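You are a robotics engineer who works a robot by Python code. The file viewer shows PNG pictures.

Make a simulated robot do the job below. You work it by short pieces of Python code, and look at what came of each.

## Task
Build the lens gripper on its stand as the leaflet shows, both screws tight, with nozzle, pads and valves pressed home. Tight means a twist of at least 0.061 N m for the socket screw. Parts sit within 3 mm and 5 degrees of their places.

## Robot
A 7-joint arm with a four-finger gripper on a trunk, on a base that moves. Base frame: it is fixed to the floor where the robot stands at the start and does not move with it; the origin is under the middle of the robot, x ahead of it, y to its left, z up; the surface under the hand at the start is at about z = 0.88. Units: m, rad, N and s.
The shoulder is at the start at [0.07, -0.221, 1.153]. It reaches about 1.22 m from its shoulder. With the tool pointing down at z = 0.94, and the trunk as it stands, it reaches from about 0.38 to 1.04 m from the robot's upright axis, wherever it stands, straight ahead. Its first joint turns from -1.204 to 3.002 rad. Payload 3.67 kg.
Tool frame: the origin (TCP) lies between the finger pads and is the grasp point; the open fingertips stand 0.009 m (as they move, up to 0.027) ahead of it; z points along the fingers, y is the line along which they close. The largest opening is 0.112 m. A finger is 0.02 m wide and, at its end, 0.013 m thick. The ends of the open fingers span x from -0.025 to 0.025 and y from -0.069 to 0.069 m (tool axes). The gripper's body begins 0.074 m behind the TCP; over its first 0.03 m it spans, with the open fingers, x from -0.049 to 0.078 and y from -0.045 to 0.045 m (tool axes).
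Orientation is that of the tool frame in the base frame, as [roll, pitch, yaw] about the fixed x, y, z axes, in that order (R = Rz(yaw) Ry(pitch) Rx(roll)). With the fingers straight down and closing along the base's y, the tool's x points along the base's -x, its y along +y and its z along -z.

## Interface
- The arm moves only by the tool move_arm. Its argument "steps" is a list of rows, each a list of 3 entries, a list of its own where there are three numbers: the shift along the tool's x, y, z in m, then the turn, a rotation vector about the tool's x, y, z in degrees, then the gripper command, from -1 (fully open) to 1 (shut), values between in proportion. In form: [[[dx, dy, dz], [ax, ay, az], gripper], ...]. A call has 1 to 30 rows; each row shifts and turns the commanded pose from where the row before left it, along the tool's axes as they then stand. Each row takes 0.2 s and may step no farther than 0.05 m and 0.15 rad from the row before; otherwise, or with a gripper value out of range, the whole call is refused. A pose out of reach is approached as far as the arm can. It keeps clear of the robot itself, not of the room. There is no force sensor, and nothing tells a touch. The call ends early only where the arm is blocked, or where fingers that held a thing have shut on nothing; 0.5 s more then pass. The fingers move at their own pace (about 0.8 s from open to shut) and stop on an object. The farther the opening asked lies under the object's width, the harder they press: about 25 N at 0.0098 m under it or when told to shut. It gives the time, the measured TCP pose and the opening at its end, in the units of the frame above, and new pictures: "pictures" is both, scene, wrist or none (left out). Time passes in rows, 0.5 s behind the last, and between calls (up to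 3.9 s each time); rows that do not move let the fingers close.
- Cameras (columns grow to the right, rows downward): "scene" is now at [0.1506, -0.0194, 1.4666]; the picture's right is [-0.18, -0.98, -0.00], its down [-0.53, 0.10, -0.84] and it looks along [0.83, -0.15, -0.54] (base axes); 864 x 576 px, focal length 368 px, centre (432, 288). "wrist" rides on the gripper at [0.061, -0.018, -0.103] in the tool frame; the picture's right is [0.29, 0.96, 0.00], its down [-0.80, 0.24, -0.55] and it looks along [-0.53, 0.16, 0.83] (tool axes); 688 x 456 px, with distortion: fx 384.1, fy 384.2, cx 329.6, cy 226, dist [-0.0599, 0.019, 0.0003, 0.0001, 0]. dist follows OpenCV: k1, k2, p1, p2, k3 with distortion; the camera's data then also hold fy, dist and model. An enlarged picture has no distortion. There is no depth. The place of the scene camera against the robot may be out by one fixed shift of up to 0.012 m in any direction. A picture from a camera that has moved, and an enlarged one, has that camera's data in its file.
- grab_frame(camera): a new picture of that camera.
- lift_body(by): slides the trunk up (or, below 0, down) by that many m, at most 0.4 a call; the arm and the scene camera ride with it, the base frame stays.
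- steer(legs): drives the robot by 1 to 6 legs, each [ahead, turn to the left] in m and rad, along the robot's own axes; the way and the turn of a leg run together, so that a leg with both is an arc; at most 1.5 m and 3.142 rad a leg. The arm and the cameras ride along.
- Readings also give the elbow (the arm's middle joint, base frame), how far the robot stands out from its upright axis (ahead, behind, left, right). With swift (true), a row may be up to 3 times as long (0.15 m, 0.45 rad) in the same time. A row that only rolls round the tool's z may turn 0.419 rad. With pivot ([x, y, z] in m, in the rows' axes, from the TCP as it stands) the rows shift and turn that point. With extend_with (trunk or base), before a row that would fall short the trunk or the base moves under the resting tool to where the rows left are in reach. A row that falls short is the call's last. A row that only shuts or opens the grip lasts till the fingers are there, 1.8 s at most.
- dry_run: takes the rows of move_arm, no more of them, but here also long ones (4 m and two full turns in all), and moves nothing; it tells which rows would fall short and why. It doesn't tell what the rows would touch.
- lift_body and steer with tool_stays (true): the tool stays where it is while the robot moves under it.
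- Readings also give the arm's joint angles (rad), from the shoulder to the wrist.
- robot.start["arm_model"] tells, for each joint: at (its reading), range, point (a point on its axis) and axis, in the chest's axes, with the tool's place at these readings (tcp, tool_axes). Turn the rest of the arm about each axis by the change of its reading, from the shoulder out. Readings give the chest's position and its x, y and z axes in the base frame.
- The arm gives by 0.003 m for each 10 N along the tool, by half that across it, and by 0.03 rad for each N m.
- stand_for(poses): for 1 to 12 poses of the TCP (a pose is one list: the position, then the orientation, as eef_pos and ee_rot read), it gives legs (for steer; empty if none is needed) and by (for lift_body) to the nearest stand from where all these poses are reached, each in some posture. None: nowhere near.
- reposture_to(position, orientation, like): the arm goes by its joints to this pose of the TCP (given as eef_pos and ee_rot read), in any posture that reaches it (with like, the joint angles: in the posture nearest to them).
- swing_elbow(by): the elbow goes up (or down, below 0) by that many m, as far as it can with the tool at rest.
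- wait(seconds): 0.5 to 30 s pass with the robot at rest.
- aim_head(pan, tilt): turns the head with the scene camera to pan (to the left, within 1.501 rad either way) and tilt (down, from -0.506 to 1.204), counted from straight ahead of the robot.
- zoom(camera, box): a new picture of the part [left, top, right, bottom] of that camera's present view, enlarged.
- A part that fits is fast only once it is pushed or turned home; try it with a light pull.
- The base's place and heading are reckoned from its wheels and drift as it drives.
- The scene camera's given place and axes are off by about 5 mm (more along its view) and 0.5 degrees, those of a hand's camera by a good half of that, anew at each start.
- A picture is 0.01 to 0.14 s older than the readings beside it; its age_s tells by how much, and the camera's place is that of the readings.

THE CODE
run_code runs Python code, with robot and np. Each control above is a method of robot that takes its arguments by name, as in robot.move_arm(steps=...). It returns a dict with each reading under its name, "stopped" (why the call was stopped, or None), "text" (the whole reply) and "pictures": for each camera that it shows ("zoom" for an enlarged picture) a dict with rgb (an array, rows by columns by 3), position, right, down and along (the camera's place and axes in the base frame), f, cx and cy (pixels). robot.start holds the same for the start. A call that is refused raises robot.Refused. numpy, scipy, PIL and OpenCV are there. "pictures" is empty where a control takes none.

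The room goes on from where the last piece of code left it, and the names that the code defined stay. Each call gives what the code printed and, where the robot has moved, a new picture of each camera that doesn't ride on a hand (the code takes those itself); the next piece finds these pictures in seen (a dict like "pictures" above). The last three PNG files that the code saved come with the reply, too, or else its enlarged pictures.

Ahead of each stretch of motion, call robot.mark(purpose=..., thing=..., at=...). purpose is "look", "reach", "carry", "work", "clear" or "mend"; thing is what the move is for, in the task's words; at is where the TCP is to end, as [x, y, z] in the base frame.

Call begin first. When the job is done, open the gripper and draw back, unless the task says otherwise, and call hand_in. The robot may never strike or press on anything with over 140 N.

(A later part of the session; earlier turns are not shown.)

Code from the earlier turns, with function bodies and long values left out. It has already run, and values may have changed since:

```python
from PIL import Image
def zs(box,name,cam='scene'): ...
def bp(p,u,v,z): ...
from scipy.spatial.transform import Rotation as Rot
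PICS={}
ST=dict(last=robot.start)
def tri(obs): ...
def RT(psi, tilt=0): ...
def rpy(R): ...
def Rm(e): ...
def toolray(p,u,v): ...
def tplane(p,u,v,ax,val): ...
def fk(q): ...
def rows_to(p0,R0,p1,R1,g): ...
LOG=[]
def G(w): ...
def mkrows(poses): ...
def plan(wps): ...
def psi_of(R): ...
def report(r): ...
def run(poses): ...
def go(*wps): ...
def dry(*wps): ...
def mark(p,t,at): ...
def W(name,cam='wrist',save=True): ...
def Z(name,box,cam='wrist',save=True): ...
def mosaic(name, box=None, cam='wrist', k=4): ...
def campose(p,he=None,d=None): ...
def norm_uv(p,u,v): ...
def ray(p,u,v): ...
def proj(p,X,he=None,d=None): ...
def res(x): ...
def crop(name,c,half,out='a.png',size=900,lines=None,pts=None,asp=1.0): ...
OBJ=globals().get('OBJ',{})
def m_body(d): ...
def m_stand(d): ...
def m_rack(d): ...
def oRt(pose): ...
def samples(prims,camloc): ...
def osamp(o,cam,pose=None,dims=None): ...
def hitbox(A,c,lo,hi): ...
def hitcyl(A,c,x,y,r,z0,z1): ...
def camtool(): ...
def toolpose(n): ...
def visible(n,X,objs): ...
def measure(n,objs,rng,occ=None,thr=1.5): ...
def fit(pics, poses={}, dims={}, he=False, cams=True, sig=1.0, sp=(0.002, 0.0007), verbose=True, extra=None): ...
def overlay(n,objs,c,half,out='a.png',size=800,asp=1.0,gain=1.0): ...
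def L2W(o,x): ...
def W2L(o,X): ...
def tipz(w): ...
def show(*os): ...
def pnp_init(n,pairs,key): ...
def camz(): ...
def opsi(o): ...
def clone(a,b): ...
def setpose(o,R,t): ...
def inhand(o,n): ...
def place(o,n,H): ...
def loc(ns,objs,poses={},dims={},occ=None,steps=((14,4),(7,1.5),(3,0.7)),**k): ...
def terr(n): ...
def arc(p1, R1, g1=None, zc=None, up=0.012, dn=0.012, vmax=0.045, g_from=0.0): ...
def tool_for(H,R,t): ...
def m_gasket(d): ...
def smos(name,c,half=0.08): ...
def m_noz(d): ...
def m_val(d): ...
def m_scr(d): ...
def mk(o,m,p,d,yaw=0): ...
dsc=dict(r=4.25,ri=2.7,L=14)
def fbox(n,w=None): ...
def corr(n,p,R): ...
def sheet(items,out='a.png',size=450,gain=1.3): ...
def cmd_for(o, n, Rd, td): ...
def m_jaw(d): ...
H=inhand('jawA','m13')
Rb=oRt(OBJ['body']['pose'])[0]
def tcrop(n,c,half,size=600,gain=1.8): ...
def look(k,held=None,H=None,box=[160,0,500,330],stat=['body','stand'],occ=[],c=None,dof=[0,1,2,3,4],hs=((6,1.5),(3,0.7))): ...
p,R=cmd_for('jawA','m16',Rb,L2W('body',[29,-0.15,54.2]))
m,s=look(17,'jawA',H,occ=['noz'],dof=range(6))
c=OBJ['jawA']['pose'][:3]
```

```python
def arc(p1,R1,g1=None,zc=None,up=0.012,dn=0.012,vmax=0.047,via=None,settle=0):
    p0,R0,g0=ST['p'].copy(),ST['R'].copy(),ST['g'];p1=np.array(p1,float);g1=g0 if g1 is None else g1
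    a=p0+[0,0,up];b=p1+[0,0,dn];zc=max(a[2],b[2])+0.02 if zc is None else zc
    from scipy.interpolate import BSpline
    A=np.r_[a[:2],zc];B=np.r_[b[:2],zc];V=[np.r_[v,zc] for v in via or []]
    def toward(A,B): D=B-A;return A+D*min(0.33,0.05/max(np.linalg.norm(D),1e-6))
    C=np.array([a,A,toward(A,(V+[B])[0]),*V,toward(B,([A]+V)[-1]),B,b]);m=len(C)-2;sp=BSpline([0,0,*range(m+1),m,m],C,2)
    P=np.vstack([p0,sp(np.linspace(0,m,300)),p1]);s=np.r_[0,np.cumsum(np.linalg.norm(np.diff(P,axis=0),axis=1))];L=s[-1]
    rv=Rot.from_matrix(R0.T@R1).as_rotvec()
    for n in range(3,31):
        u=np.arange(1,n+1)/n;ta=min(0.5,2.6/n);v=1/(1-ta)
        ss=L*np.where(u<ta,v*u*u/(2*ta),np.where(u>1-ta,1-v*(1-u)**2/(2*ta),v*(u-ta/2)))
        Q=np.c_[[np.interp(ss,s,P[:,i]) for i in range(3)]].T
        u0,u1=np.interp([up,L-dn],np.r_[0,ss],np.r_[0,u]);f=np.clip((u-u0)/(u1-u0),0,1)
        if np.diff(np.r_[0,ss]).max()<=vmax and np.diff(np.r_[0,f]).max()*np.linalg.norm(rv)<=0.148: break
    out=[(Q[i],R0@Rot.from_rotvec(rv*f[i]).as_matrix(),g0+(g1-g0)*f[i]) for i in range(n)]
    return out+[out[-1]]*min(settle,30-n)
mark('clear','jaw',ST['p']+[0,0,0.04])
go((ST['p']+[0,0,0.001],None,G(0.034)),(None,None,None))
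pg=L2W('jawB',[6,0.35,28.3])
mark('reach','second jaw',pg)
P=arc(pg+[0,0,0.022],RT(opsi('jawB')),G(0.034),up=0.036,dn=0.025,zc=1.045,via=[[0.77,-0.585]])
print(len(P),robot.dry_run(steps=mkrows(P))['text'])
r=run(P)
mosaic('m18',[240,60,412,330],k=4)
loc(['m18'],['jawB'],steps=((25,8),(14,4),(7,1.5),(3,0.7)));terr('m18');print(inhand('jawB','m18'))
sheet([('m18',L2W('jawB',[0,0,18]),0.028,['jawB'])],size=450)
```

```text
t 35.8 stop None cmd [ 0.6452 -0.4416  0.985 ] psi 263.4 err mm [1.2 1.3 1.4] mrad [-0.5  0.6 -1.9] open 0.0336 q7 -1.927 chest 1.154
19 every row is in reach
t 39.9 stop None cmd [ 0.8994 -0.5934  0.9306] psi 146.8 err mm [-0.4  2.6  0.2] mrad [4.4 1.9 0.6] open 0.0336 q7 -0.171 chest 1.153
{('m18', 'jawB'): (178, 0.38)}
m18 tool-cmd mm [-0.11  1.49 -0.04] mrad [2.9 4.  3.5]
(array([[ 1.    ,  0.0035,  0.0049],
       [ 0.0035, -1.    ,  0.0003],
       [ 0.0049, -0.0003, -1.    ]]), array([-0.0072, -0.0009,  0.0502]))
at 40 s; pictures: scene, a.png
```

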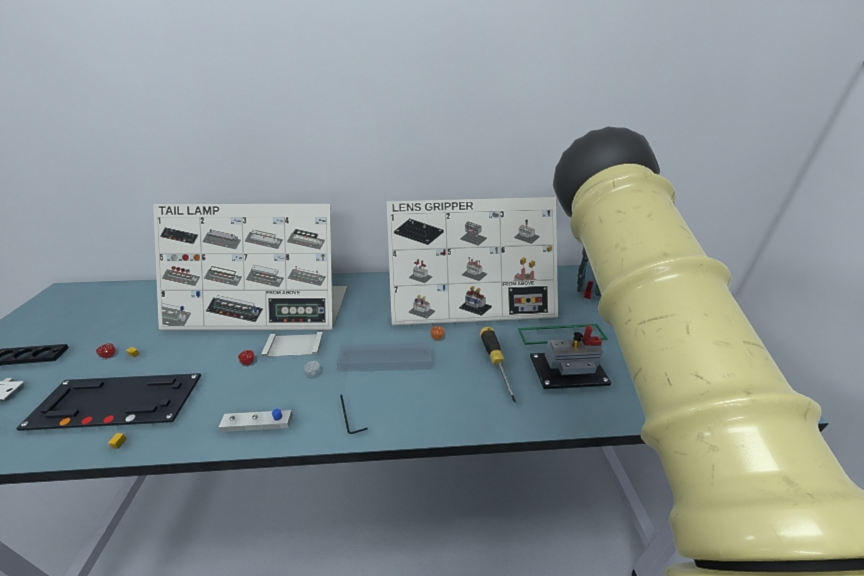

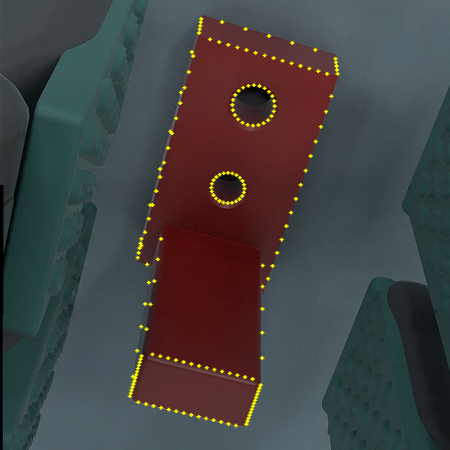

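```python
p,R=corr('m18',pg,RT(opsi('jawB')))
r=go((p,R,G(0.028),0.009),(None,None,G(0.022)),(None,None,1.0))
mosaic('m19',[240,60,412,330],k=4)
loc(['m19'],['jawB'],poses={'jawB':[0,1,5]},steps=((25,8),(14,4),(7,1.5),(3,0.7)));terr('m19');H=inhand('jawB','m19');print(H)
assert abs(r['opening']-0.018)<0.002
Rb2=Rb@Rot.from_rotvec([0,0,np.pi]).as_matrix()
p,R=tool_for(H,Rb2,L2W('body',[-29.3,0,58]))
mark('carry','second jaw',p-[0,0,0.010])
ES=np.array([0.0015,0.0005,0.0016])
r=run(arc(p-ES,R,up=0.015,dn=0.035,zc=1.06,via=[[0.76,-0.565]],settle=3))
m,s=look(20,'jawB',H,occ=['noz','jawA'],dof=range(6));print(W2L('body',L2W('jawB',[12,0,0])))
c=OBJ['jawB']['pose'][:3]
sheet([(m,c+[0,0,0.018],0.035,['jawB','body']),(s,L2W('body',[0,0,55]),0.06,['jawA','jawB','body','noz'])],size=550)
```

```text
t 41.5 stop None cmd [ 0.8995 -0.5949  0.9087] psi 146.6 err mm [1.6 3.  0.6] mrad [1.1 4.  0.1] open 0.0182 q7 -0.175 chest 1.1527
{('m19', 'jawB'): (45, 0.85)}
m19 tool-cmd mm [3.04 1.62 2.  ] mrad [ 1.8  3.2 -0.1]
(array([[ 0.9932, -0.1163, -0.0013],
       [-0.1163, -0.9932, -0.0006],
       [-0.0012,  0.0007, -1.    ]]), array([-0.0029, -0.001 ,  0.0303]))
t 46.2 stop None cmd [ 0.6543 -0.3749  0.9972] psi 76.7 err mm [1.  0.8 7.1] mrad [-4.  -3.2  5.4] open 0.0183 q7 1.087 chest 1.153
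{('m20', 'body'): (77, 0.51), ('m20', 'stand'): (81, 0.95), ('s20', 'body'): (266, 0.31), ('s20', 'stand'): (152, 0.75)}
m20 tool-cmd mm [1.1  0.71 7.02] mrad [ 0.6 -3.9  8.7]
{('m20', 'jawB'): (43, 0.62), ('s20', 'jawB'): (5, 1.69)}
in hand [-3.025  -0.9469 30.7807] slip [-0.1489  0.0835  0.4348] tilt [-0.0059 -0.0054] in body [-29.3429  -0.2148  62.9773] yaw -179.53
[-41.3421  -0.3136  62.8842]
at 46 s; pictures: scene, a.png
```

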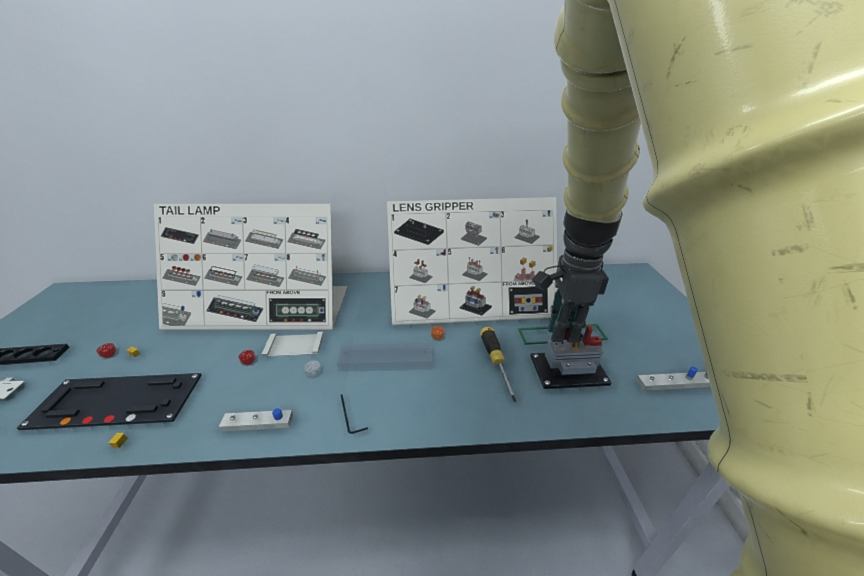

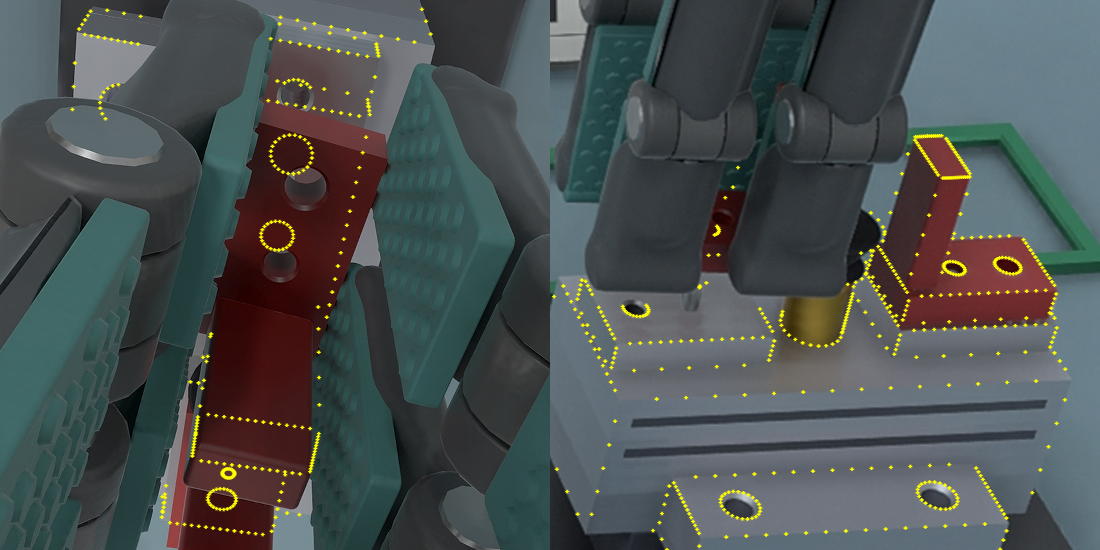

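```python
Hn=(np.diag([1.,-1,-1]),np.array([-0.0063,0.0004,0.0283]))
place('jawB','m20',Hn);loc(['m20'],['jawB'],poses={'jawB':[0,1,2]},cams=False,steps=((14,4),(7,1.5)))
loc(['m20'],['jawB'],poses={'jawB':range(6)},cams=False,steps=((4,1),(3,0.7)));H=inhand('jawB','m20');print(H)
loc(['m20','s20'],['body','stand'],poses={'body':[0,1,2,5]},occ=['jawB','jawA','noz'],steps=((7,1.5),(3,0.7)));print(W2L('stand',L2W('body',[[-24,0,0],[24,0,0]])));terr('m20')
place('jawB','m20',H);print(W2L('body',L2W('jawB',[[0,0,0],[12,0,0],[-14,0,0]])))
loc(['s20'],['jawA'],poses={'jawA':[0,1,5]},cams=False,steps=((5,1),(3,0.7)),occ=['noz']);print(W2L('body',L2W('jawA',[[0,0,0],[12,0,0]])))
print([np.round(W2L('body',b[0]),1) for b in fbox('m20')])
sheet([('m20',c+[0,0,0.018],0.035,['jawB','body'])],size=550)
```

```text
{('m20', 'jawB'): (155, 1.18)}
{('m20', 'jawB'): (152, 0.3)}
(array([[ 1.    ,  0.0038, -0.0042],
       [ 0.0038, -1.    , -0.0052],
       [-0.0043,  0.0052, -1.    ]]), array([-0.0057,  0.0003,  0.0286]))
{('m20', 'body'): (103, 0.15), ('m20', 'stand'): (87, 0.45), ('s20', 'body'): (264, 0.19), ('s20', 'stand'): (150, 0.36)}
[[-24.2942   0.1511  30.1851]
 [ 23.7055   0.0471  30.0666]]
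m20 tool-cmd mm [1.14 1.44 6.88] mrad [-3.8 -3.5  6.6]
[[-26.5193   0.7297  65.008 ]
 [-38.4451   2.062   65.0083]
 [-12.6058  -0.8247  65.0076]]
{('s20', 'jawA'): (184, 0.43)}
[[28.8644 -0.2587 48.1422]
 [40.8641 -0.3402 48.1544]]
[array([ -8.4, -10.8,  66.6]), array([-38.2,  -7.6,  66.5]), array([-6.4,  7.4, 66.7]), array([-36.3,  10.6,  66.6])]
at 46 s; pictures: a.png
```

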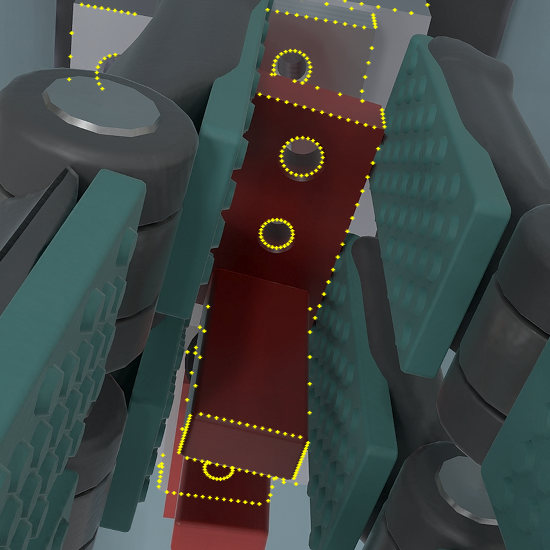

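```python
Rb=oRt(OBJ['body']['pose'])[0];Rb2=Rb@Rot.from_rotvec([0,0,np.pi]).as_matrix()
p,R=tool_for(H,Rb2,L2W('body',[-29,0,56]))
mark('mend','second jaw',p)
go((ST['p']+[0,0,0.006],None,None),(p-ES+[0,0,0.008],R,None),(p-ES,None,None,0.003),(None,None,None),(None,None,None))
m,s=look(21,'jawB',H,occ=['noz','jawA'],dof=None);print(W2L('body',L2W('jawB',[12,0,0])))
sheet([(m,c+[0,0,0.012],0.035,['jawB','body'])],size=400)
```

```text
t 48.3 stop None cmd [ 0.6531 -0.3714  0.9935] psi 83.4 err mm [1.7 1.2 1.4] mrad [ 1.7 -0.3  1.6] open 0.0181 q7 1.011 chest 1.1527
{('m21', 'body'): (61, 0.07), ('m21', 'stand'): (81, 0.47), ('s21', 'body'): (214, 0.18), ('s21', 'stand'): (151, 0.45)}
m21 tool-cmd mm [1.58 1.45 1.73] mrad [ 2.9 -0.4  0.8]
in hand [-5.7318  0.3346 28.5706] slip [ 0.  0. -0.] tilt [ 0.0053 -0.0011] in body [-30.0379  -0.0254  56.1061] yaw -179.96
[-42.0379  -0.0343  56.1414]
at 48 s; pictures: scene, a.png
```

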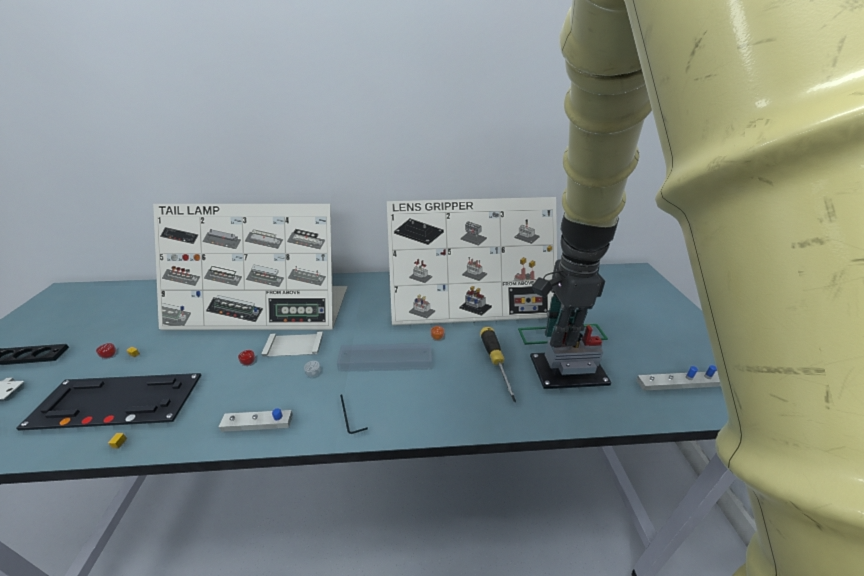

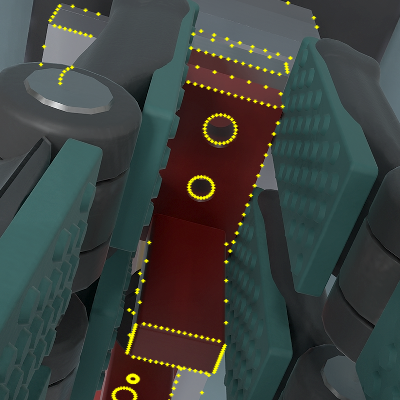

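```python
p,R=cmd_for('jawB','m21',Rb2,L2W('body',[-29.1,0,54.6]))
mark('carry','second jaw',p-[0,0,0.0066])
go((p,None,None),(p-[0,0,0.0012],None,None),(p-[0,0,0.0074],None,None,0.0021),(None,None,None))
m,s=look(22,'jawB',H,occ=['noz','jawA'],dof=range(6));print(W2L('body',L2W('jawB',[12,0,0])))
c=OBJ['jawB']['pose'][:3]
sheet([(m,c+[0,0,0.008],0.025,['jawB']),(s,c,0.035,['jawB'])],size=400)
```

```text
t 49.6 stop None cmd [ 0.653  -0.3722  0.9846] psi 83.4 err mm [-0.4  1.1  2.2] mrad [-0.4 -1.1  1.6] open 0.0181 q7 1.005 chest 1.1528
{('m22', 'body'): (57, 0.56), ('m22', 'stand'): (81, 0.41), ('s22', 'body'): (195, 0.38), ('s22', 'stand'): (150, 0.51)}
m22 tool-cmd mm [1.36 1.4  2.87] mrad [-0.7  1.5  1.2]
{('m22', 'jawB'): (149, 0.32), ('s22', 'jawB'): (8, 1.57)}
in hand [-5.7122  0.3274 28.5684] slip [ 0.0196 -0.0073 -0.0022] tilt [0.0031 0.0011] in body [-29.0012  -0.2608  48.3559] yaw -179.97
[-41.0012  -0.2677  48.362 ]
at 50 s; pictures: scene, a.png
```

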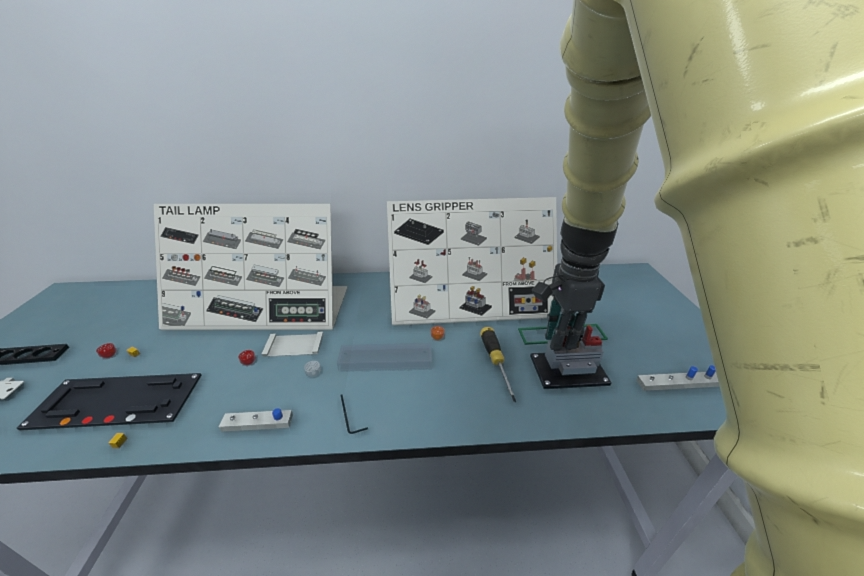

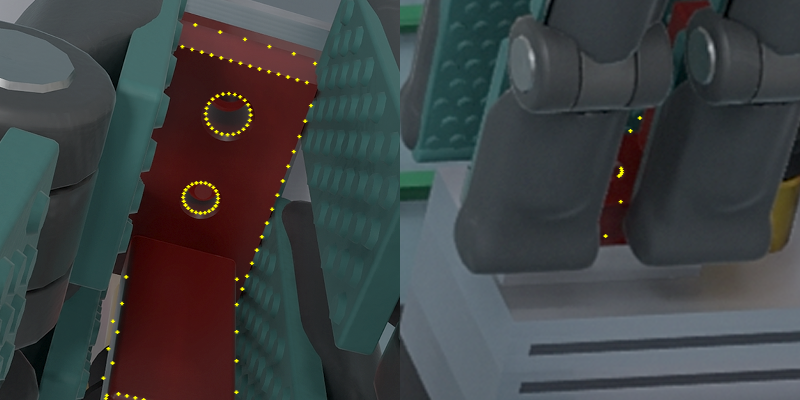

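```python
mark('clear','second jaw',ST['p']+[0,0,0.04])
go((ST['p']+[0,0,0.001],None,G(0.030)),(None,None,None))
SX=0.0195;YC=0.00035
def grip_pose(X,psi,zoff,sx=SX):
    R=RT(psi);return np.array(X)-R@np.array([sx,YC,zoff]),R
pg,R=grip_pose(OBJ['scr1']['pose'][:3],153,0.026)
mark('reach','socket screw',pg)
r=run(arc(pg+[0,0,0.012]-[0.001,0,0.0015],R,G(0.018),up=0.042,dn=0.03,zc=1.05,settle=2))
mosaic('m23',[160,20,500,240],k=4)
smos('s23',L2W('stand',[0,0,60]))['tool']='m23'
loc(['m23'],['rack','scr1','scr2'],occ=['val1']);terr('m23');print(inhand('scr1','m23')[1])
loc(['s23'],['stand','body','jawA','jawB'],poses={o:[0,1,5] for o in['body','jawA','jawB']},occ=['noz'],steps=((7,1.5),(3,0.7)))
for o in('jawA','jawB'): print(W2L('body',L2W(o,[[0,0,0],[12,0,0]])))
sheet([('m23',OBJ['scr1']['pose'][:3],0.03,['scr1','rack']),('s23',L2W('body',[0,0,55]),0.06,['jawA','jawB'])],size=550)
```

```text
t 50.6 stop None cmd [ 0.653  -0.3722  0.9856] psi 83.4 err mm [1.3 1.1 1. ] mrad [-0.4 -1.1  1.6] open 0.0297 q7 1.007 chest 1.1527
t 53.7 stop None cmd [ 0.6    -0.5579  0.9337] psi 153.0 err mm [1.3 1.  1.3] mrad [ 3.2 -3.9 -1.3] open 0.0197 q7 0.023 chest 1.1527
{('m23', 'rack'): (24, 0.33), ('m23', 'scr1'): (71, 1.02), ('m23', 'scr2'): (54, 1.3)}
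m23 tool-cmd mm [0.28 1.49 2.12] mrad [ 2.7 -0.6 -0.9]
[ 0.0182 -0.0008  0.0386]
{('s23', 'stand'): (149, 0.37), ('s23', 'body'): (269, 0.17), ('s23', 'jawA'): (188, 0.34), ('s23', 'jawB'): (180, 0.23)}
[[28.7544 -0.2707 48.1418]
 [40.754  -0.3677 48.154 ]]
[[-29.2121  -0.5867  48.3556]
 [-41.2121  -0.5608  48.3618]]
at 54 s; pictures: scene, a.png
```

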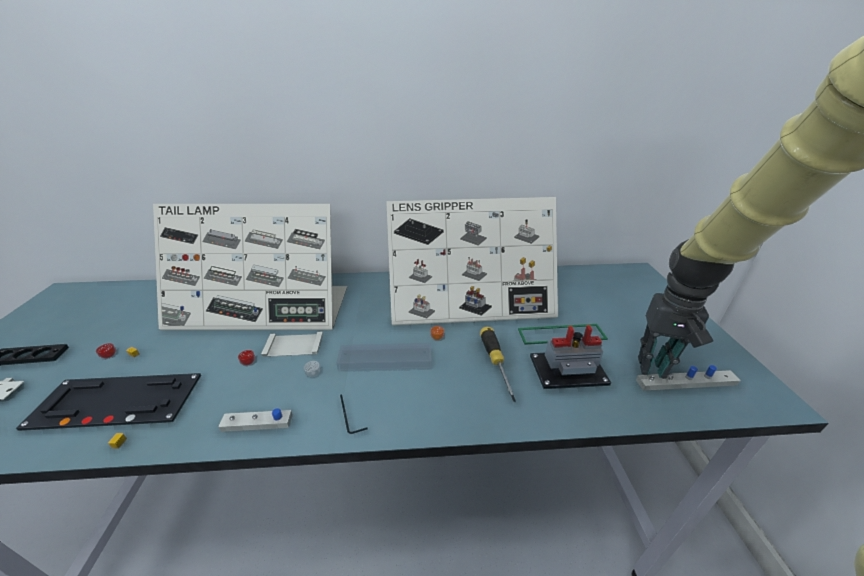

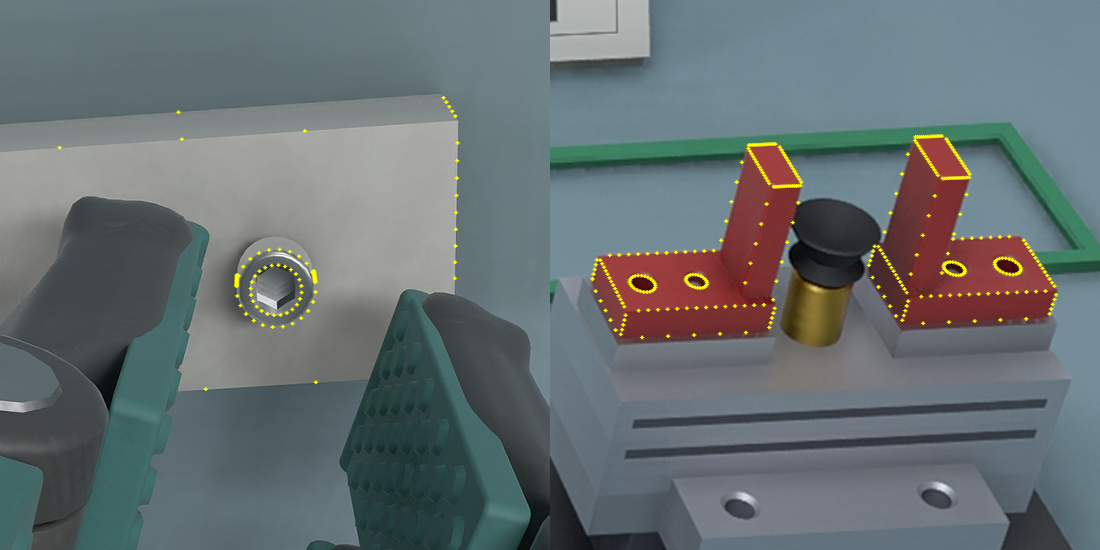

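```python
def m_scr(d): return [('y',0,0,d['r'],0,d['hc']),('c',0,0,0,d['r']),('c',0,0,d['hc'],d['r']),('c',0,0,d['h'],d['ri']),('c',0,0,d['h'],d['rt']),('y',0,0,d['rs'],-d['L'],0)]
dsc.update(r=4.0,hc=4.5,h=5,ri=2.7,rt=3.5,rs=2.2)
for o in('scr1','scr2'): OBJ[o]['m']=m_scr
uv=proj(W('w23',save=False),L2W('scr1',[0,0,3]));mosaic('z23',[uv[0]-57,uv[1]-38,uv[0]+57,uv[1]+38],k=6)
loc(['m23'],['rack'],occ=['val1'],steps=((4,1),));PICS['z23']['d']=PICS['m23']['d']
loc(['z23'],['scr1'],poses={'scr1':[0,1]},dims={'scr1':['r','hc','h','ri','rt']},cams=False,steps=((6,2),(3,0.7)));show('scr1');print(W2L('rack',OBJ['scr1']['pose'][:3]));terr('m23')
sheet([('z23',L2W('scr1',[0,0,3]),0.007),('z23',L2W('scr1',[0,0,3]),0.007,['scr1'])],size=450,gain=1)
```

```text
{('m23', 'rack'): (24, 0.13)}
{('z23', 'scr1'): (114, 0.36)}
scr1 [ 0.5836 -0.5488  0.8972] [0. 0. 0.] {'r': 4.06, 'ri': 2.75, 'L': 14.0, 'hc': 4.7, 'h': 5.27, 'rt': 3.79, 'rs': 2.2}
[-79.9438  -0.0014  16.8921]
m23 tool-cmd mm [0.25 1.41 2.03] mrad [ 3.8 -1.1 -1.6]
at 54 s; pictures: a.png
```

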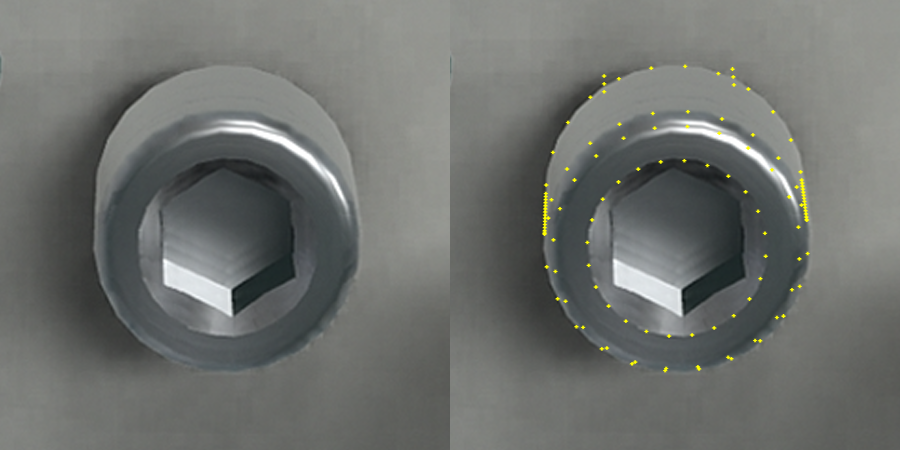

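```python
def m_scr(d): return [('y',0,0,d['r'],0,d['hc']),('c',0,0,0,d['r']),('c',0,0,d['hc'],d['r']),('c',0,0,d['h'],d['ri']),('y',0,0,d['rs'],-d['L']+0.7,0)]
for o in('scr1','scr2'): OBJ[o]['m']=m_scr
pg,R=grip_pose(OBJ['scr1']['pose'][:3],153,0.0258)
p,R=corr('m23',pg,R)
r=go((p,R,G(0.015),0.006),(None,None,None),(None,None,1.0))
mosaic('m24',[160,20,500,240],k=4)
loc(['m24'],['rack'],occ=['val1']);terr('m24')
def zhead(n,m,o):
    uv=proj(W('_w',save=False),L2W(o,[0,0,3]));mosaic(n,[uv[0]-57,uv[1]-38,uv[0]+57,uv[1]+38],k=6);PICS[n]['d']=PICS[m].get('d')
zhead('z24','m24','scr1')
loc(['z24'],['scr1'],poses={'scr1':[0,1]},cams=False,steps=((8,2),(3,0.7)));H=inhand('scr1','m24');print(H[1])
sheet([('z24',L2W('scr1',[0,0,3]),0.012),('z24',L2W('scr1',[0,0,3]),0.007,['scr1'])],size=450,gain=1.3)
```

```text
t 55.1 stop None cmd [ 0.6006 -0.5594  0.921 ] psi 153.1 err mm [0.7 0.3 2.1] mrad [-0.7  0.  -4. ] open 0.0083 q7 0.024 chest 1.1528
{('m24', 'rack'): (26, 0.08)}
m24 tool-cmd mm [0.57 0.52 1.92] mrad [ 0.7  0.5 -2.8]
{('z24', 'scr1'): (50, 1.05)}
[0.0202 0.0006 0.0257]
at 55 s; pictures: scene, a.png
```

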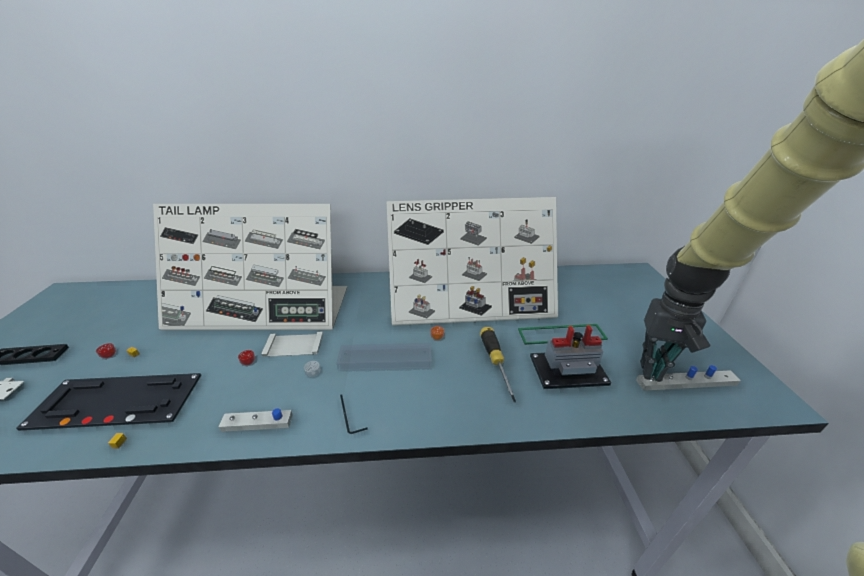

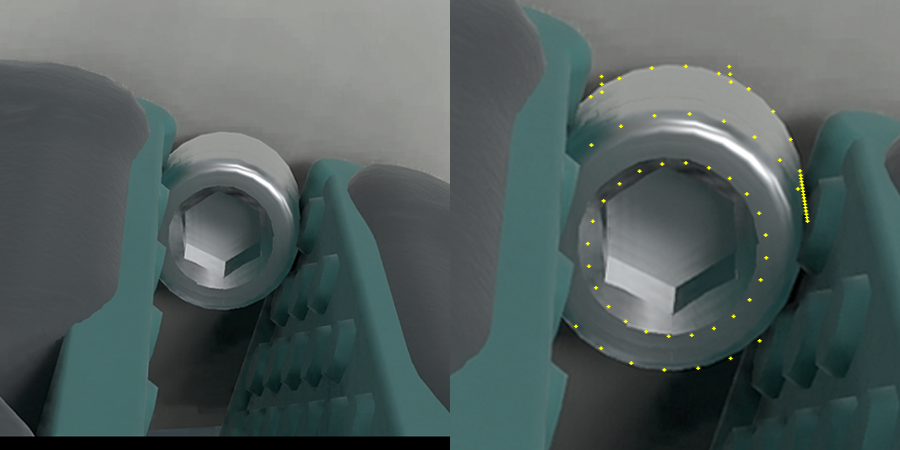

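```python
H=(np.diag([1.,-1,-1]),np.array([0.0202,0.0004,0.0257]))
p,R=grip_pose(L2W('body',[41,0,75]),153,0.0257,0.0202)
ES=np.array([0.0012,0.0010,0.0017])
mark('carry','socket screw',p-[0,0,0.014])
out=Rb@np.array([0.004,0,0])
P=arc(p-ES+out+[0,0,0.003],R,up=0.018,dn=0.002,zc=p[2]+0.01)
r=run(P+[(p-ES,R,1.0)]*3)
m,s=look(25,'scr1',H,stat=['body','stand','jawA'],occ=['noz','jawB'],dof=None,box=[160,0,560,240])
zhead('z25',m,'scr1')
c=OBJ['scr1']['pose'][:3]
sheet([(m,c-[0,0,0.005],0.02,['scr1','jawA']),(s,c-[0,0,0.008],0.025,['scr1','jawA'])],size=600)
```

```text
t 57.5 stop None cmd [ 0.6626 -0.4569  1.0093] psi 153.0 err mm [ 0.1 -1.7  0.4] mrad [ 2.4  3.3 -4.4] open 0.0083 q7 0.148 chest 1.1522
{('m25', 'body'): (166, 0.25), ('m25', 'stand'): (21, 2.43), ('m25', 'jawA'): (140, 0.88), ('s25', 'body'): (265, 0.2), ('s25', 'stand'): (151, 0.39), ('s25', 'jawA'): (178, 0.41)}
m25 tool-cmd mm [ 0.37 -0.7   0.85] mrad [ 1.   0.8 -0.9]
in hand [20.2  0.4 25.7] slip [-0.  0.  0.] tilt [0.001  0.0008] in body [42.7018 -0.6378 74.1841] yaw -110.63
at 58 s; pictures: scene, a.png
```

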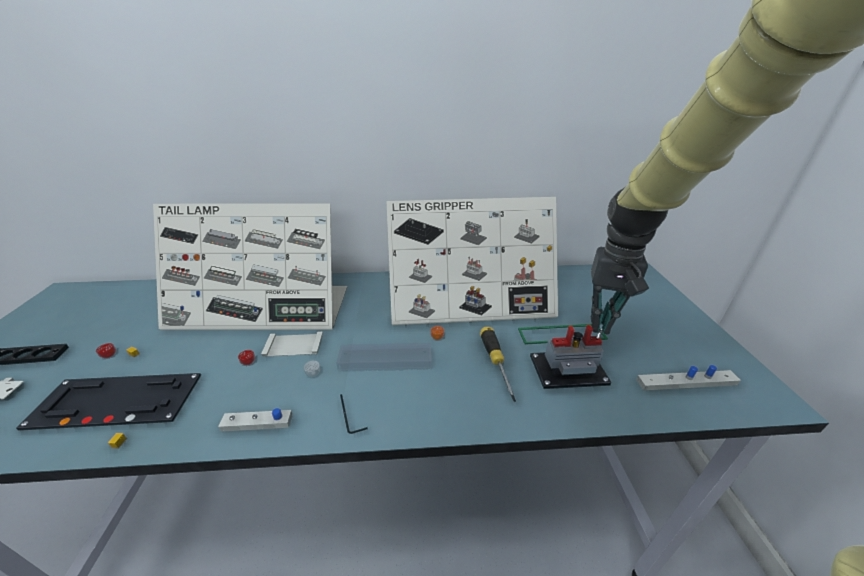

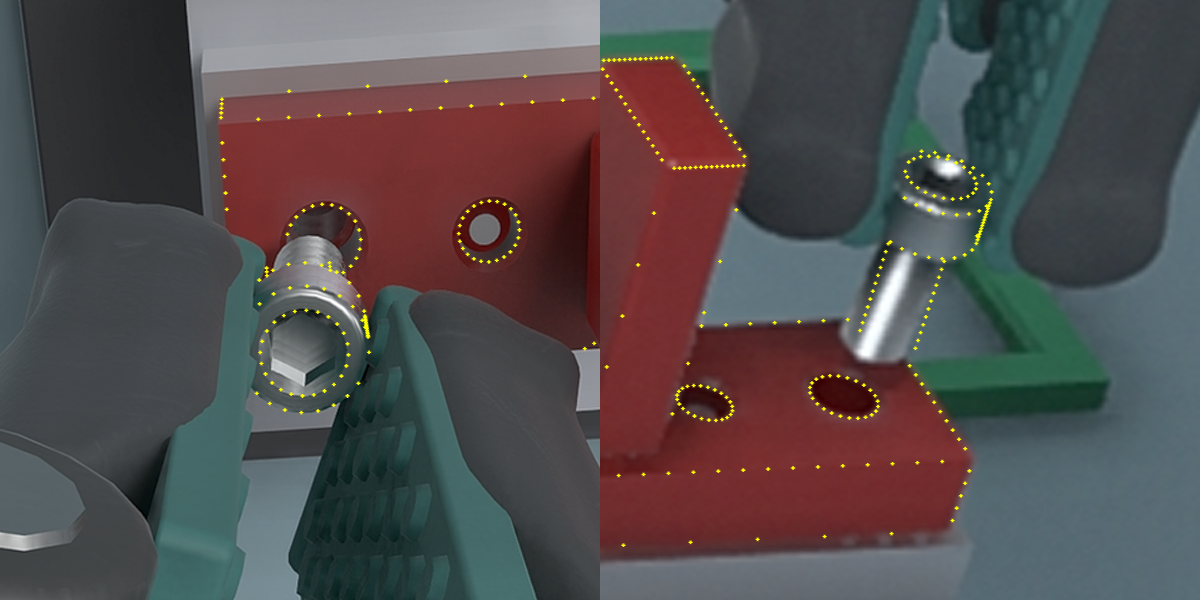

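```python
def m_scr(d): return [('y',0,0,d['r'],0,d['hc']),('c',0,0,0,d['r']),('c',0,0,d['hc'],d['r']),('c',0,0,d['h'],d['ri']),('y',0,0,d['rs'],-d['L'],0),('c',0,0,-d['L'],d['rs'])]
for o in('scr1','scr2'): OBJ[o]['m']=m_scr
dsc.update(rs=2.45,L=13.2)
loc([m,s],['body','stand','jawA'],poses={'jawA':[0,1,2,5],'body':[0,1,5]},occ=['scr1','noz','jawB'],steps=((5,1),(3,0.7)));terr(m);print(W2L('body',L2W('jawA',[[0,0,0],[12,0,0]])))
Ht=(Rot.from_rotvec([-0.045,0,0]).as_matrix()@H[0],np.array([0.0202,0.0006,0.0257]))
place('scr1',m,Ht)
loc(['z25',s],['scr1'],poses={'scr1':range(5)},dims={'scr1':['rs','L']},cams=False,occ=['jawA'],steps=((5,1.5),(3,1),(2,0.7)));show('scr1');print(inhand('scr1',m),W2L('body',L2W('scr1',[[0,0,5],[0,0,0],[0,0,-14]])))
sheet([('z25',c-[0,0,0.003],0.01,['scr1','jawA']),(s,c-[0,0,0.006],0.015,['scr1'])],size=500,gain=1)
```

```text
{('m25', 'body'): (166, 0.16), ('m25', 'stand'): (23, 0.54), ('m25', 'jawA'): (137, 0.55), ('s25', 'body'): (263, 0.22), ('s25', 'stand'): (149, 0.46), ('s25', 'jawA'): (176, 0.46)}
m25 tool-cmd mm [ 0.49 -0.69  0.63] mrad [ 3.3  0.9 -0.4]
[[28.8877 -0.1902 48.0821]
 [40.8877 -0.1865 48.0942]]
{('z25', 'scr1'): (78, 0.32), ('s25', 'scr1'): (88, 0.5)}
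scr1 [ 0.6454 -0.4478  0.9843] [  2.67  -2.32 152.98] {'r': 4.06, 'ri': 2.75, 'L': 12.88, 'hc': 4.7, 'h': 5.27, 'rt': 3.79, 'rs': 2.51}
(array([[ 0.9999, -0.0005,  0.017 ],
       [ 0.0005, -0.9984, -0.0574],
       [ 0.017 ,  0.0574, -0.9982]]), array([0.0201, 0.0006, 0.0257])) [[42.8686 -0.5726 78.9482]
 [42.6265 -0.4003 73.957 ]
 [41.9487  0.0819 59.9818]]
at 58 s; pictures: a.png
```

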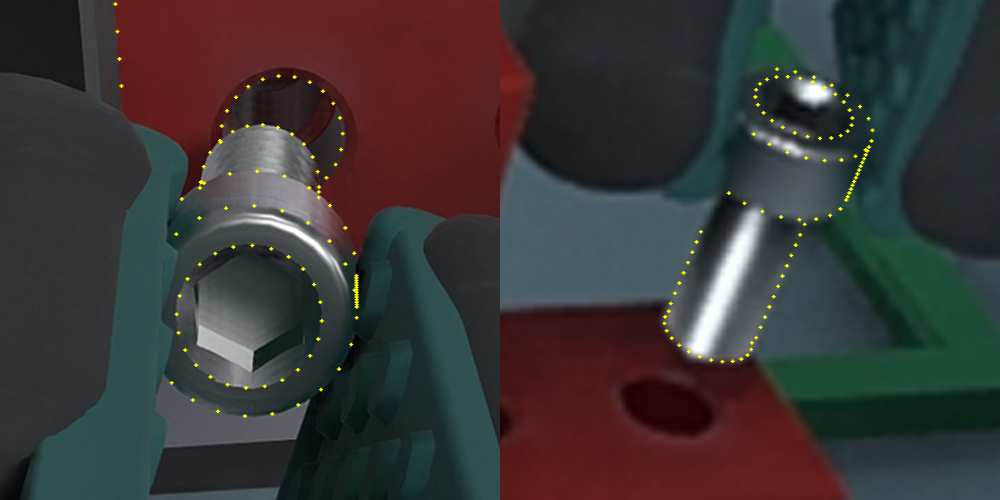

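```python
H=inhand('scr1',m);Rb=oRt(OBJ['body']['pose'])[0]
d=L2W('body',[40.92,-0.12,56.8])-L2W('scr1',[0,0,-14]);p=ST['p']+d
go((p,None,None),(None,None,None),(p-[0,0,0.0025],None,None,0.0013))
def scrlook(k,o,H,show=True,stat=['body','jawA','jawB']):
    m,s=look(k,o,H,stat=stat,occ=['noz'],dof=None,box=[240,20,560,230])
    zhead('z%d'%k,m,o)
    loc(['z%d'%k,s],[o],poses={o:range(5)},cams=False,occ=['jawA','jawB','body'],steps=((7,2),(3,1),(2,0.7)))
    print('hand',inhand(o,m)[1]*1e3,'\n',W2L('body',L2W(o,[[0,0,5],[0,0,0],[0,0,-14]])))
    c=OBJ[o]['pose'][:3]
    if show: sheet([('z%d'%k,c,0.01,[o]),(s,c-[0,0,0.002],0.02,[o])],size=400,gain=1)
    return m,s
m,s=scrlook(26,'scr1',H)
```

```text
t 58.6 stop None cmd [ 0.6625 -0.4559  1.0037] psi 153.0 err mm [1.4 0.5 0.9] mrad [ 0.8  2.9 -4.4] open 0.0083 q7 0.15 chest 1.1522
{('m26', 'body'): (117, 0.22), ('m26', 'jawA'): (119, 0.53), ('m26', 'jawB'): (67, 1.64), ('s26', 'body'): (262, 0.18), ('s26', 'jawA'): (163, 0.53), ('s26', 'jawB'): (180, 0.3)}
m26 tool-cmd mm [0.59 0.44 0.8 ] mrad [ 2.2  0.  -0.1]
in hand [20.1043  0.6136 25.7273] slip [ 0. -0.  0.] tilt [ 0.0456 -0.0413] in body [40.5005 -0.6133 68.4125] yaw -110.57
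{('z26', 'scr1'): (64, 0.28), ('s26', 'scr1'): (74, 0.56)}
hand [20.1453  0.6219 25.6513] 
 [[40.7427 -0.8153 73.4787]
 [40.4783 -0.6487 68.4885]
 [39.7378 -0.1822 54.5159]]
at 59 s; pictures: scene, a.png
```

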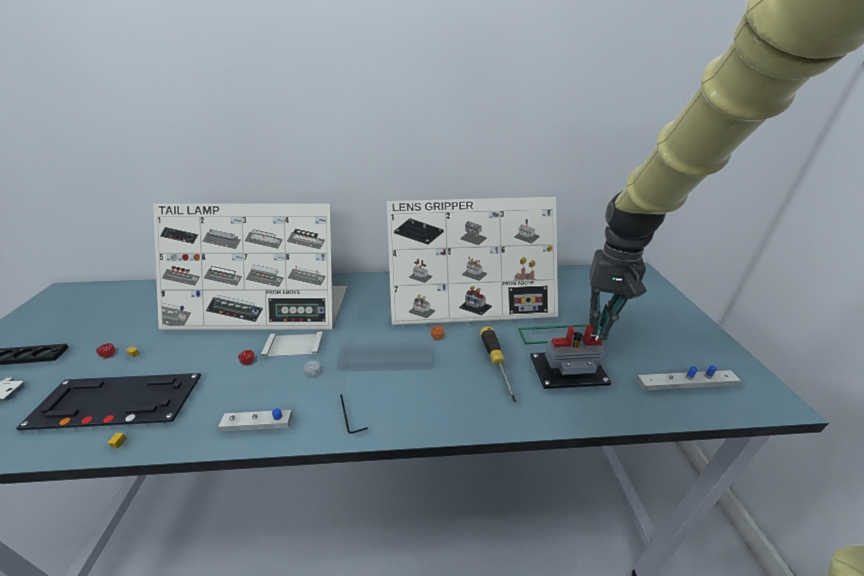

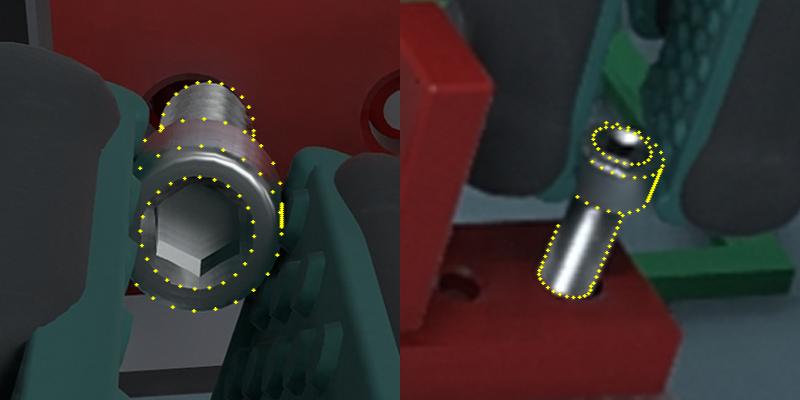

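```python
H=inhand('scr1',m);p=ST['p'].copy()
go((p+Rb@[0.001,0.0002,-0.0003],None,None),(p+Rb@[0.001,0.0003,-0.0025],None,None,0.0012),(p+Rb@[0.0005,0.0005,-0.008],None,None,0.002),(None,None,None))
m,s=scrlook(27,'scr1',H)
```

```text
t 60.1 stop None cmd [ 0.6629 -0.4564  0.9957] psi 153.0 err mm [ 1.3 -1.1  1.3] mrad [ 1.3  3.8 -4.4] open 0.0083 q7 0.148 chest 1.1522
{('m27', 'body'): (114, 0.41), ('m27', 'jawA'): (112, 0.71), ('m27', 'jawB'): (25, 0.91), ('s27', 'body'): (256, 0.3), ('s27', 'jawA'): (161, 0.45), ('s27', 'jawB'): (182, 0.37)}
m27 tool-cmd mm [0.79 0.83 1.33] mrad [ 2.4 -0.2  4.3]
in hand [20.1453  0.6219 25.6513] slip [-0. -0. -0.] tilt [ 0.0517 -0.0398] in body [40.6397 -0.022  61.0156] yaw -110.32
{('z27', 'scr1'): (57, 0.3), ('s27', 'scr1'): (64, 0.8)}
hand [20.0518  0.6802 25.9195] 
 [[40.9051 -0.0934 65.7359]
 [40.6175  0.0858 60.7474]
 [39.8123  0.5875 46.7795]]
at 60 s; pictures: scene, a.png
```

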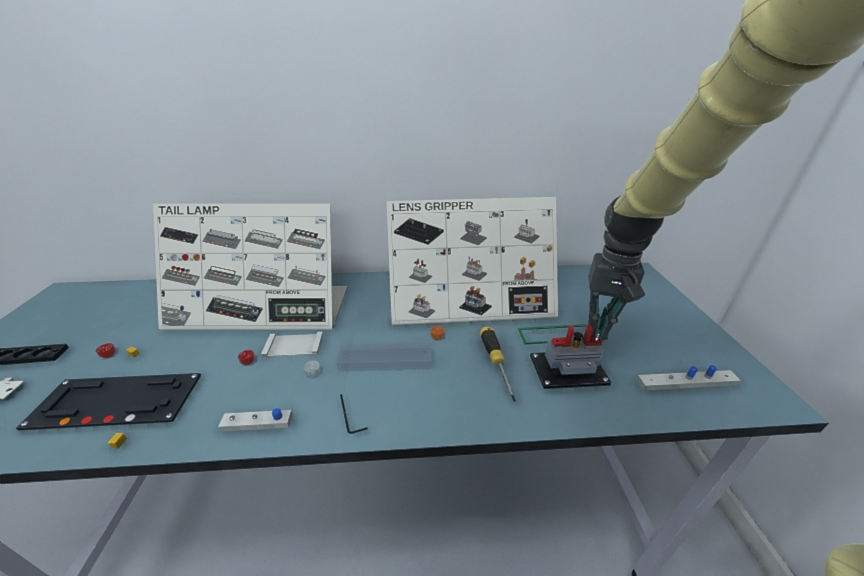

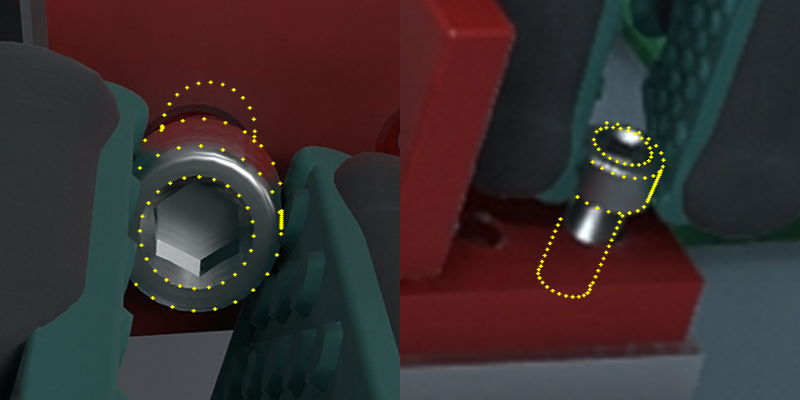

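```python
def runp(seq,piv):
    # seq: (world place of the pivot, tool R, g)
    piv=np.array(piv);R=ST['R'].copy();c=ST['p']+R@piv;rows=[]
    for c1,R1,g in seq:
        rows.append([np.round(R.T@(c1-c),7).tolist(),np.round(Rot.from_matrix(R.T@R1).as_rotvec(degrees=True),6).tolist(),float(g)]);c,R=c1,R1
    r=robot.move_arm(steps=rows,pivot=piv.tolist())
    ST['p'],ST['R'],ST['g']=c-R@piv,R.copy(),g;report(r)
    if r['stopped']: print(r['text'])
    return r
def roll(c,a,b,g,step=23.9):
    n=int(np.ceil(abs(b-a)/step-1e-9));return [(c,RT(a+(b-a)*i/n),g) for i in range(1,n+1)]
piv=np.array([0.0201,0.0005,0.0235]);c=ST['p']+ST['R']@piv+[0,0,-0.001]
mark('work','socket screw',c-RT(13)@piv)
r=runp([(c,RT(153),1)]+roll(c,153,13,1,14),piv)
def m_head(d): return [('y',0,0,d['r'],0,d['hc']),('c',0,0,0,d['r']),('c',0,0,d['hc'],d['r']),('c',0,0,d['h'],d['ri'])]
OBJ['scr1']['m']=m_head
m,s=scrlook(28,'scr1',(np.diag([1.,-1,-1]),np.array([0.0201,0.0004,0.0257])))
crop(s,L2W('body',[41,0,70]),0.05,'b.png',600);
```

```text
Traceback (most recent call last):
  File "code51", line 15, in <module>
    r=runp([(c,RT(153),1)]+roll(c,153,13,1,14),piv)
  File "code51", line 7, in runp
    r=robot.move_arm(steps=rows,pivot=piv.tolist())
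Refused: row 2 steps farther than a row can; nothing moved
at 60 s; pictures: scene
```

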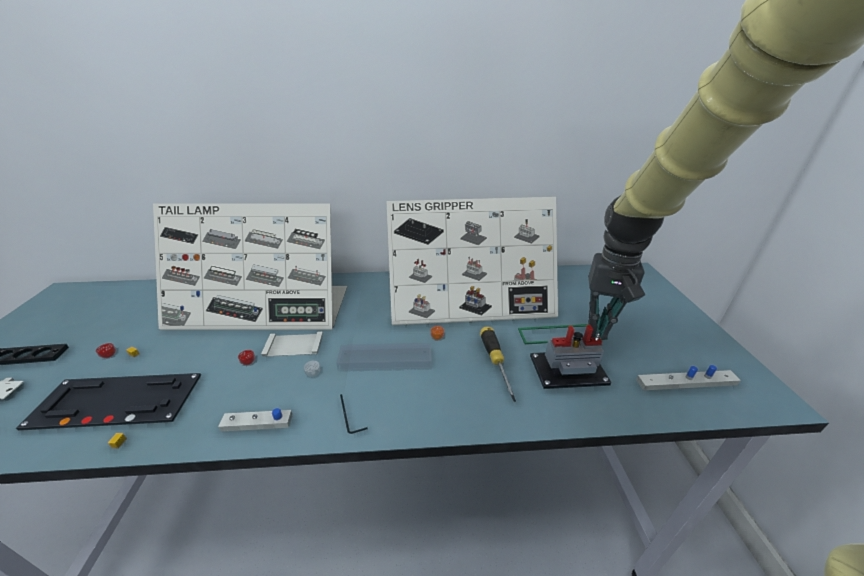

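```python
def runp(seq,piv,swift=False,quiet=False):
    piv=np.array(piv);R=ST['R'].copy();c=ST['p']+R@piv;rows=[]
    for c1,R1,g in seq:
        rows.append([np.round(R.T@(c1-c),7).tolist(),np.round(Rot.from_matrix(R.T@R1).as_rotvec(degrees=True),6).tolist(),float(g)]);c,R=c1,R1
    r=robot.move_arm(steps=rows,pivot=piv.tolist(),**({'swift':True} if swift else {}))
    ST['p'],ST['R'],ST['g']=c-R@piv,R.copy(),g;report(r)
    if r['stopped']: print(r['text'])
    return r
r=runp([(c,RT(153),1)]+roll(c,153,13,1,8.5),piv)
def m_head(d): return [('y',0,0,d['r'],0,d['hc']),('c',0,0,0,d['r']),('c',0,0,d['hc'],d['r']),('c',0,0,d['h'],d['ri'])]
OBJ['scr1']['m']=m_head
m,s=scrlook(28,'scr1',(np.diag([1.,-1,-1]),np.array([0.0201,0.0004,0.0257])))
crop(s,L2W('body',[41,0,70]),0.05,'b.png',600);
```

```text
t 64.3 stop None cmd [ 0.6256 -0.4509  0.9947] psi 13.0 err mm [-1.2 -0.7  1.2] mrad [2.3 1.6 0.1] open 0.0082 q7 1.834 chest 1.1522
{('m28', 'body'): (58, 0.56), ('m28', 'jawA'): (141, 0.6), ('s28', 'body'): (239, 0.24), ('s28', 'jawA'): (105, 0.52), ('s28', 'jawB'): (172, 0.53)}
m28 tool-cmd mm [0.59 0.32 0.12] mrad [ 9.  -1.6 -1.9]
in hand [20.1  0.4 25.7] slip [0. 0. 0.] tilt [ 0.009  -0.0016] in body [40.9962 -0.1283 58.8062] yaw -250.67
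{('z28', 'scr1'): (63, 0.24)}
hand [20.3538  0.4556 24.8881] 
 [[40.8712  0.1432 64.6173]
 [40.9701  0.1295 59.6183]
 [41.2469  0.0911 45.6211]]
at 64 s; pictures: scene, a.png, b.png
```

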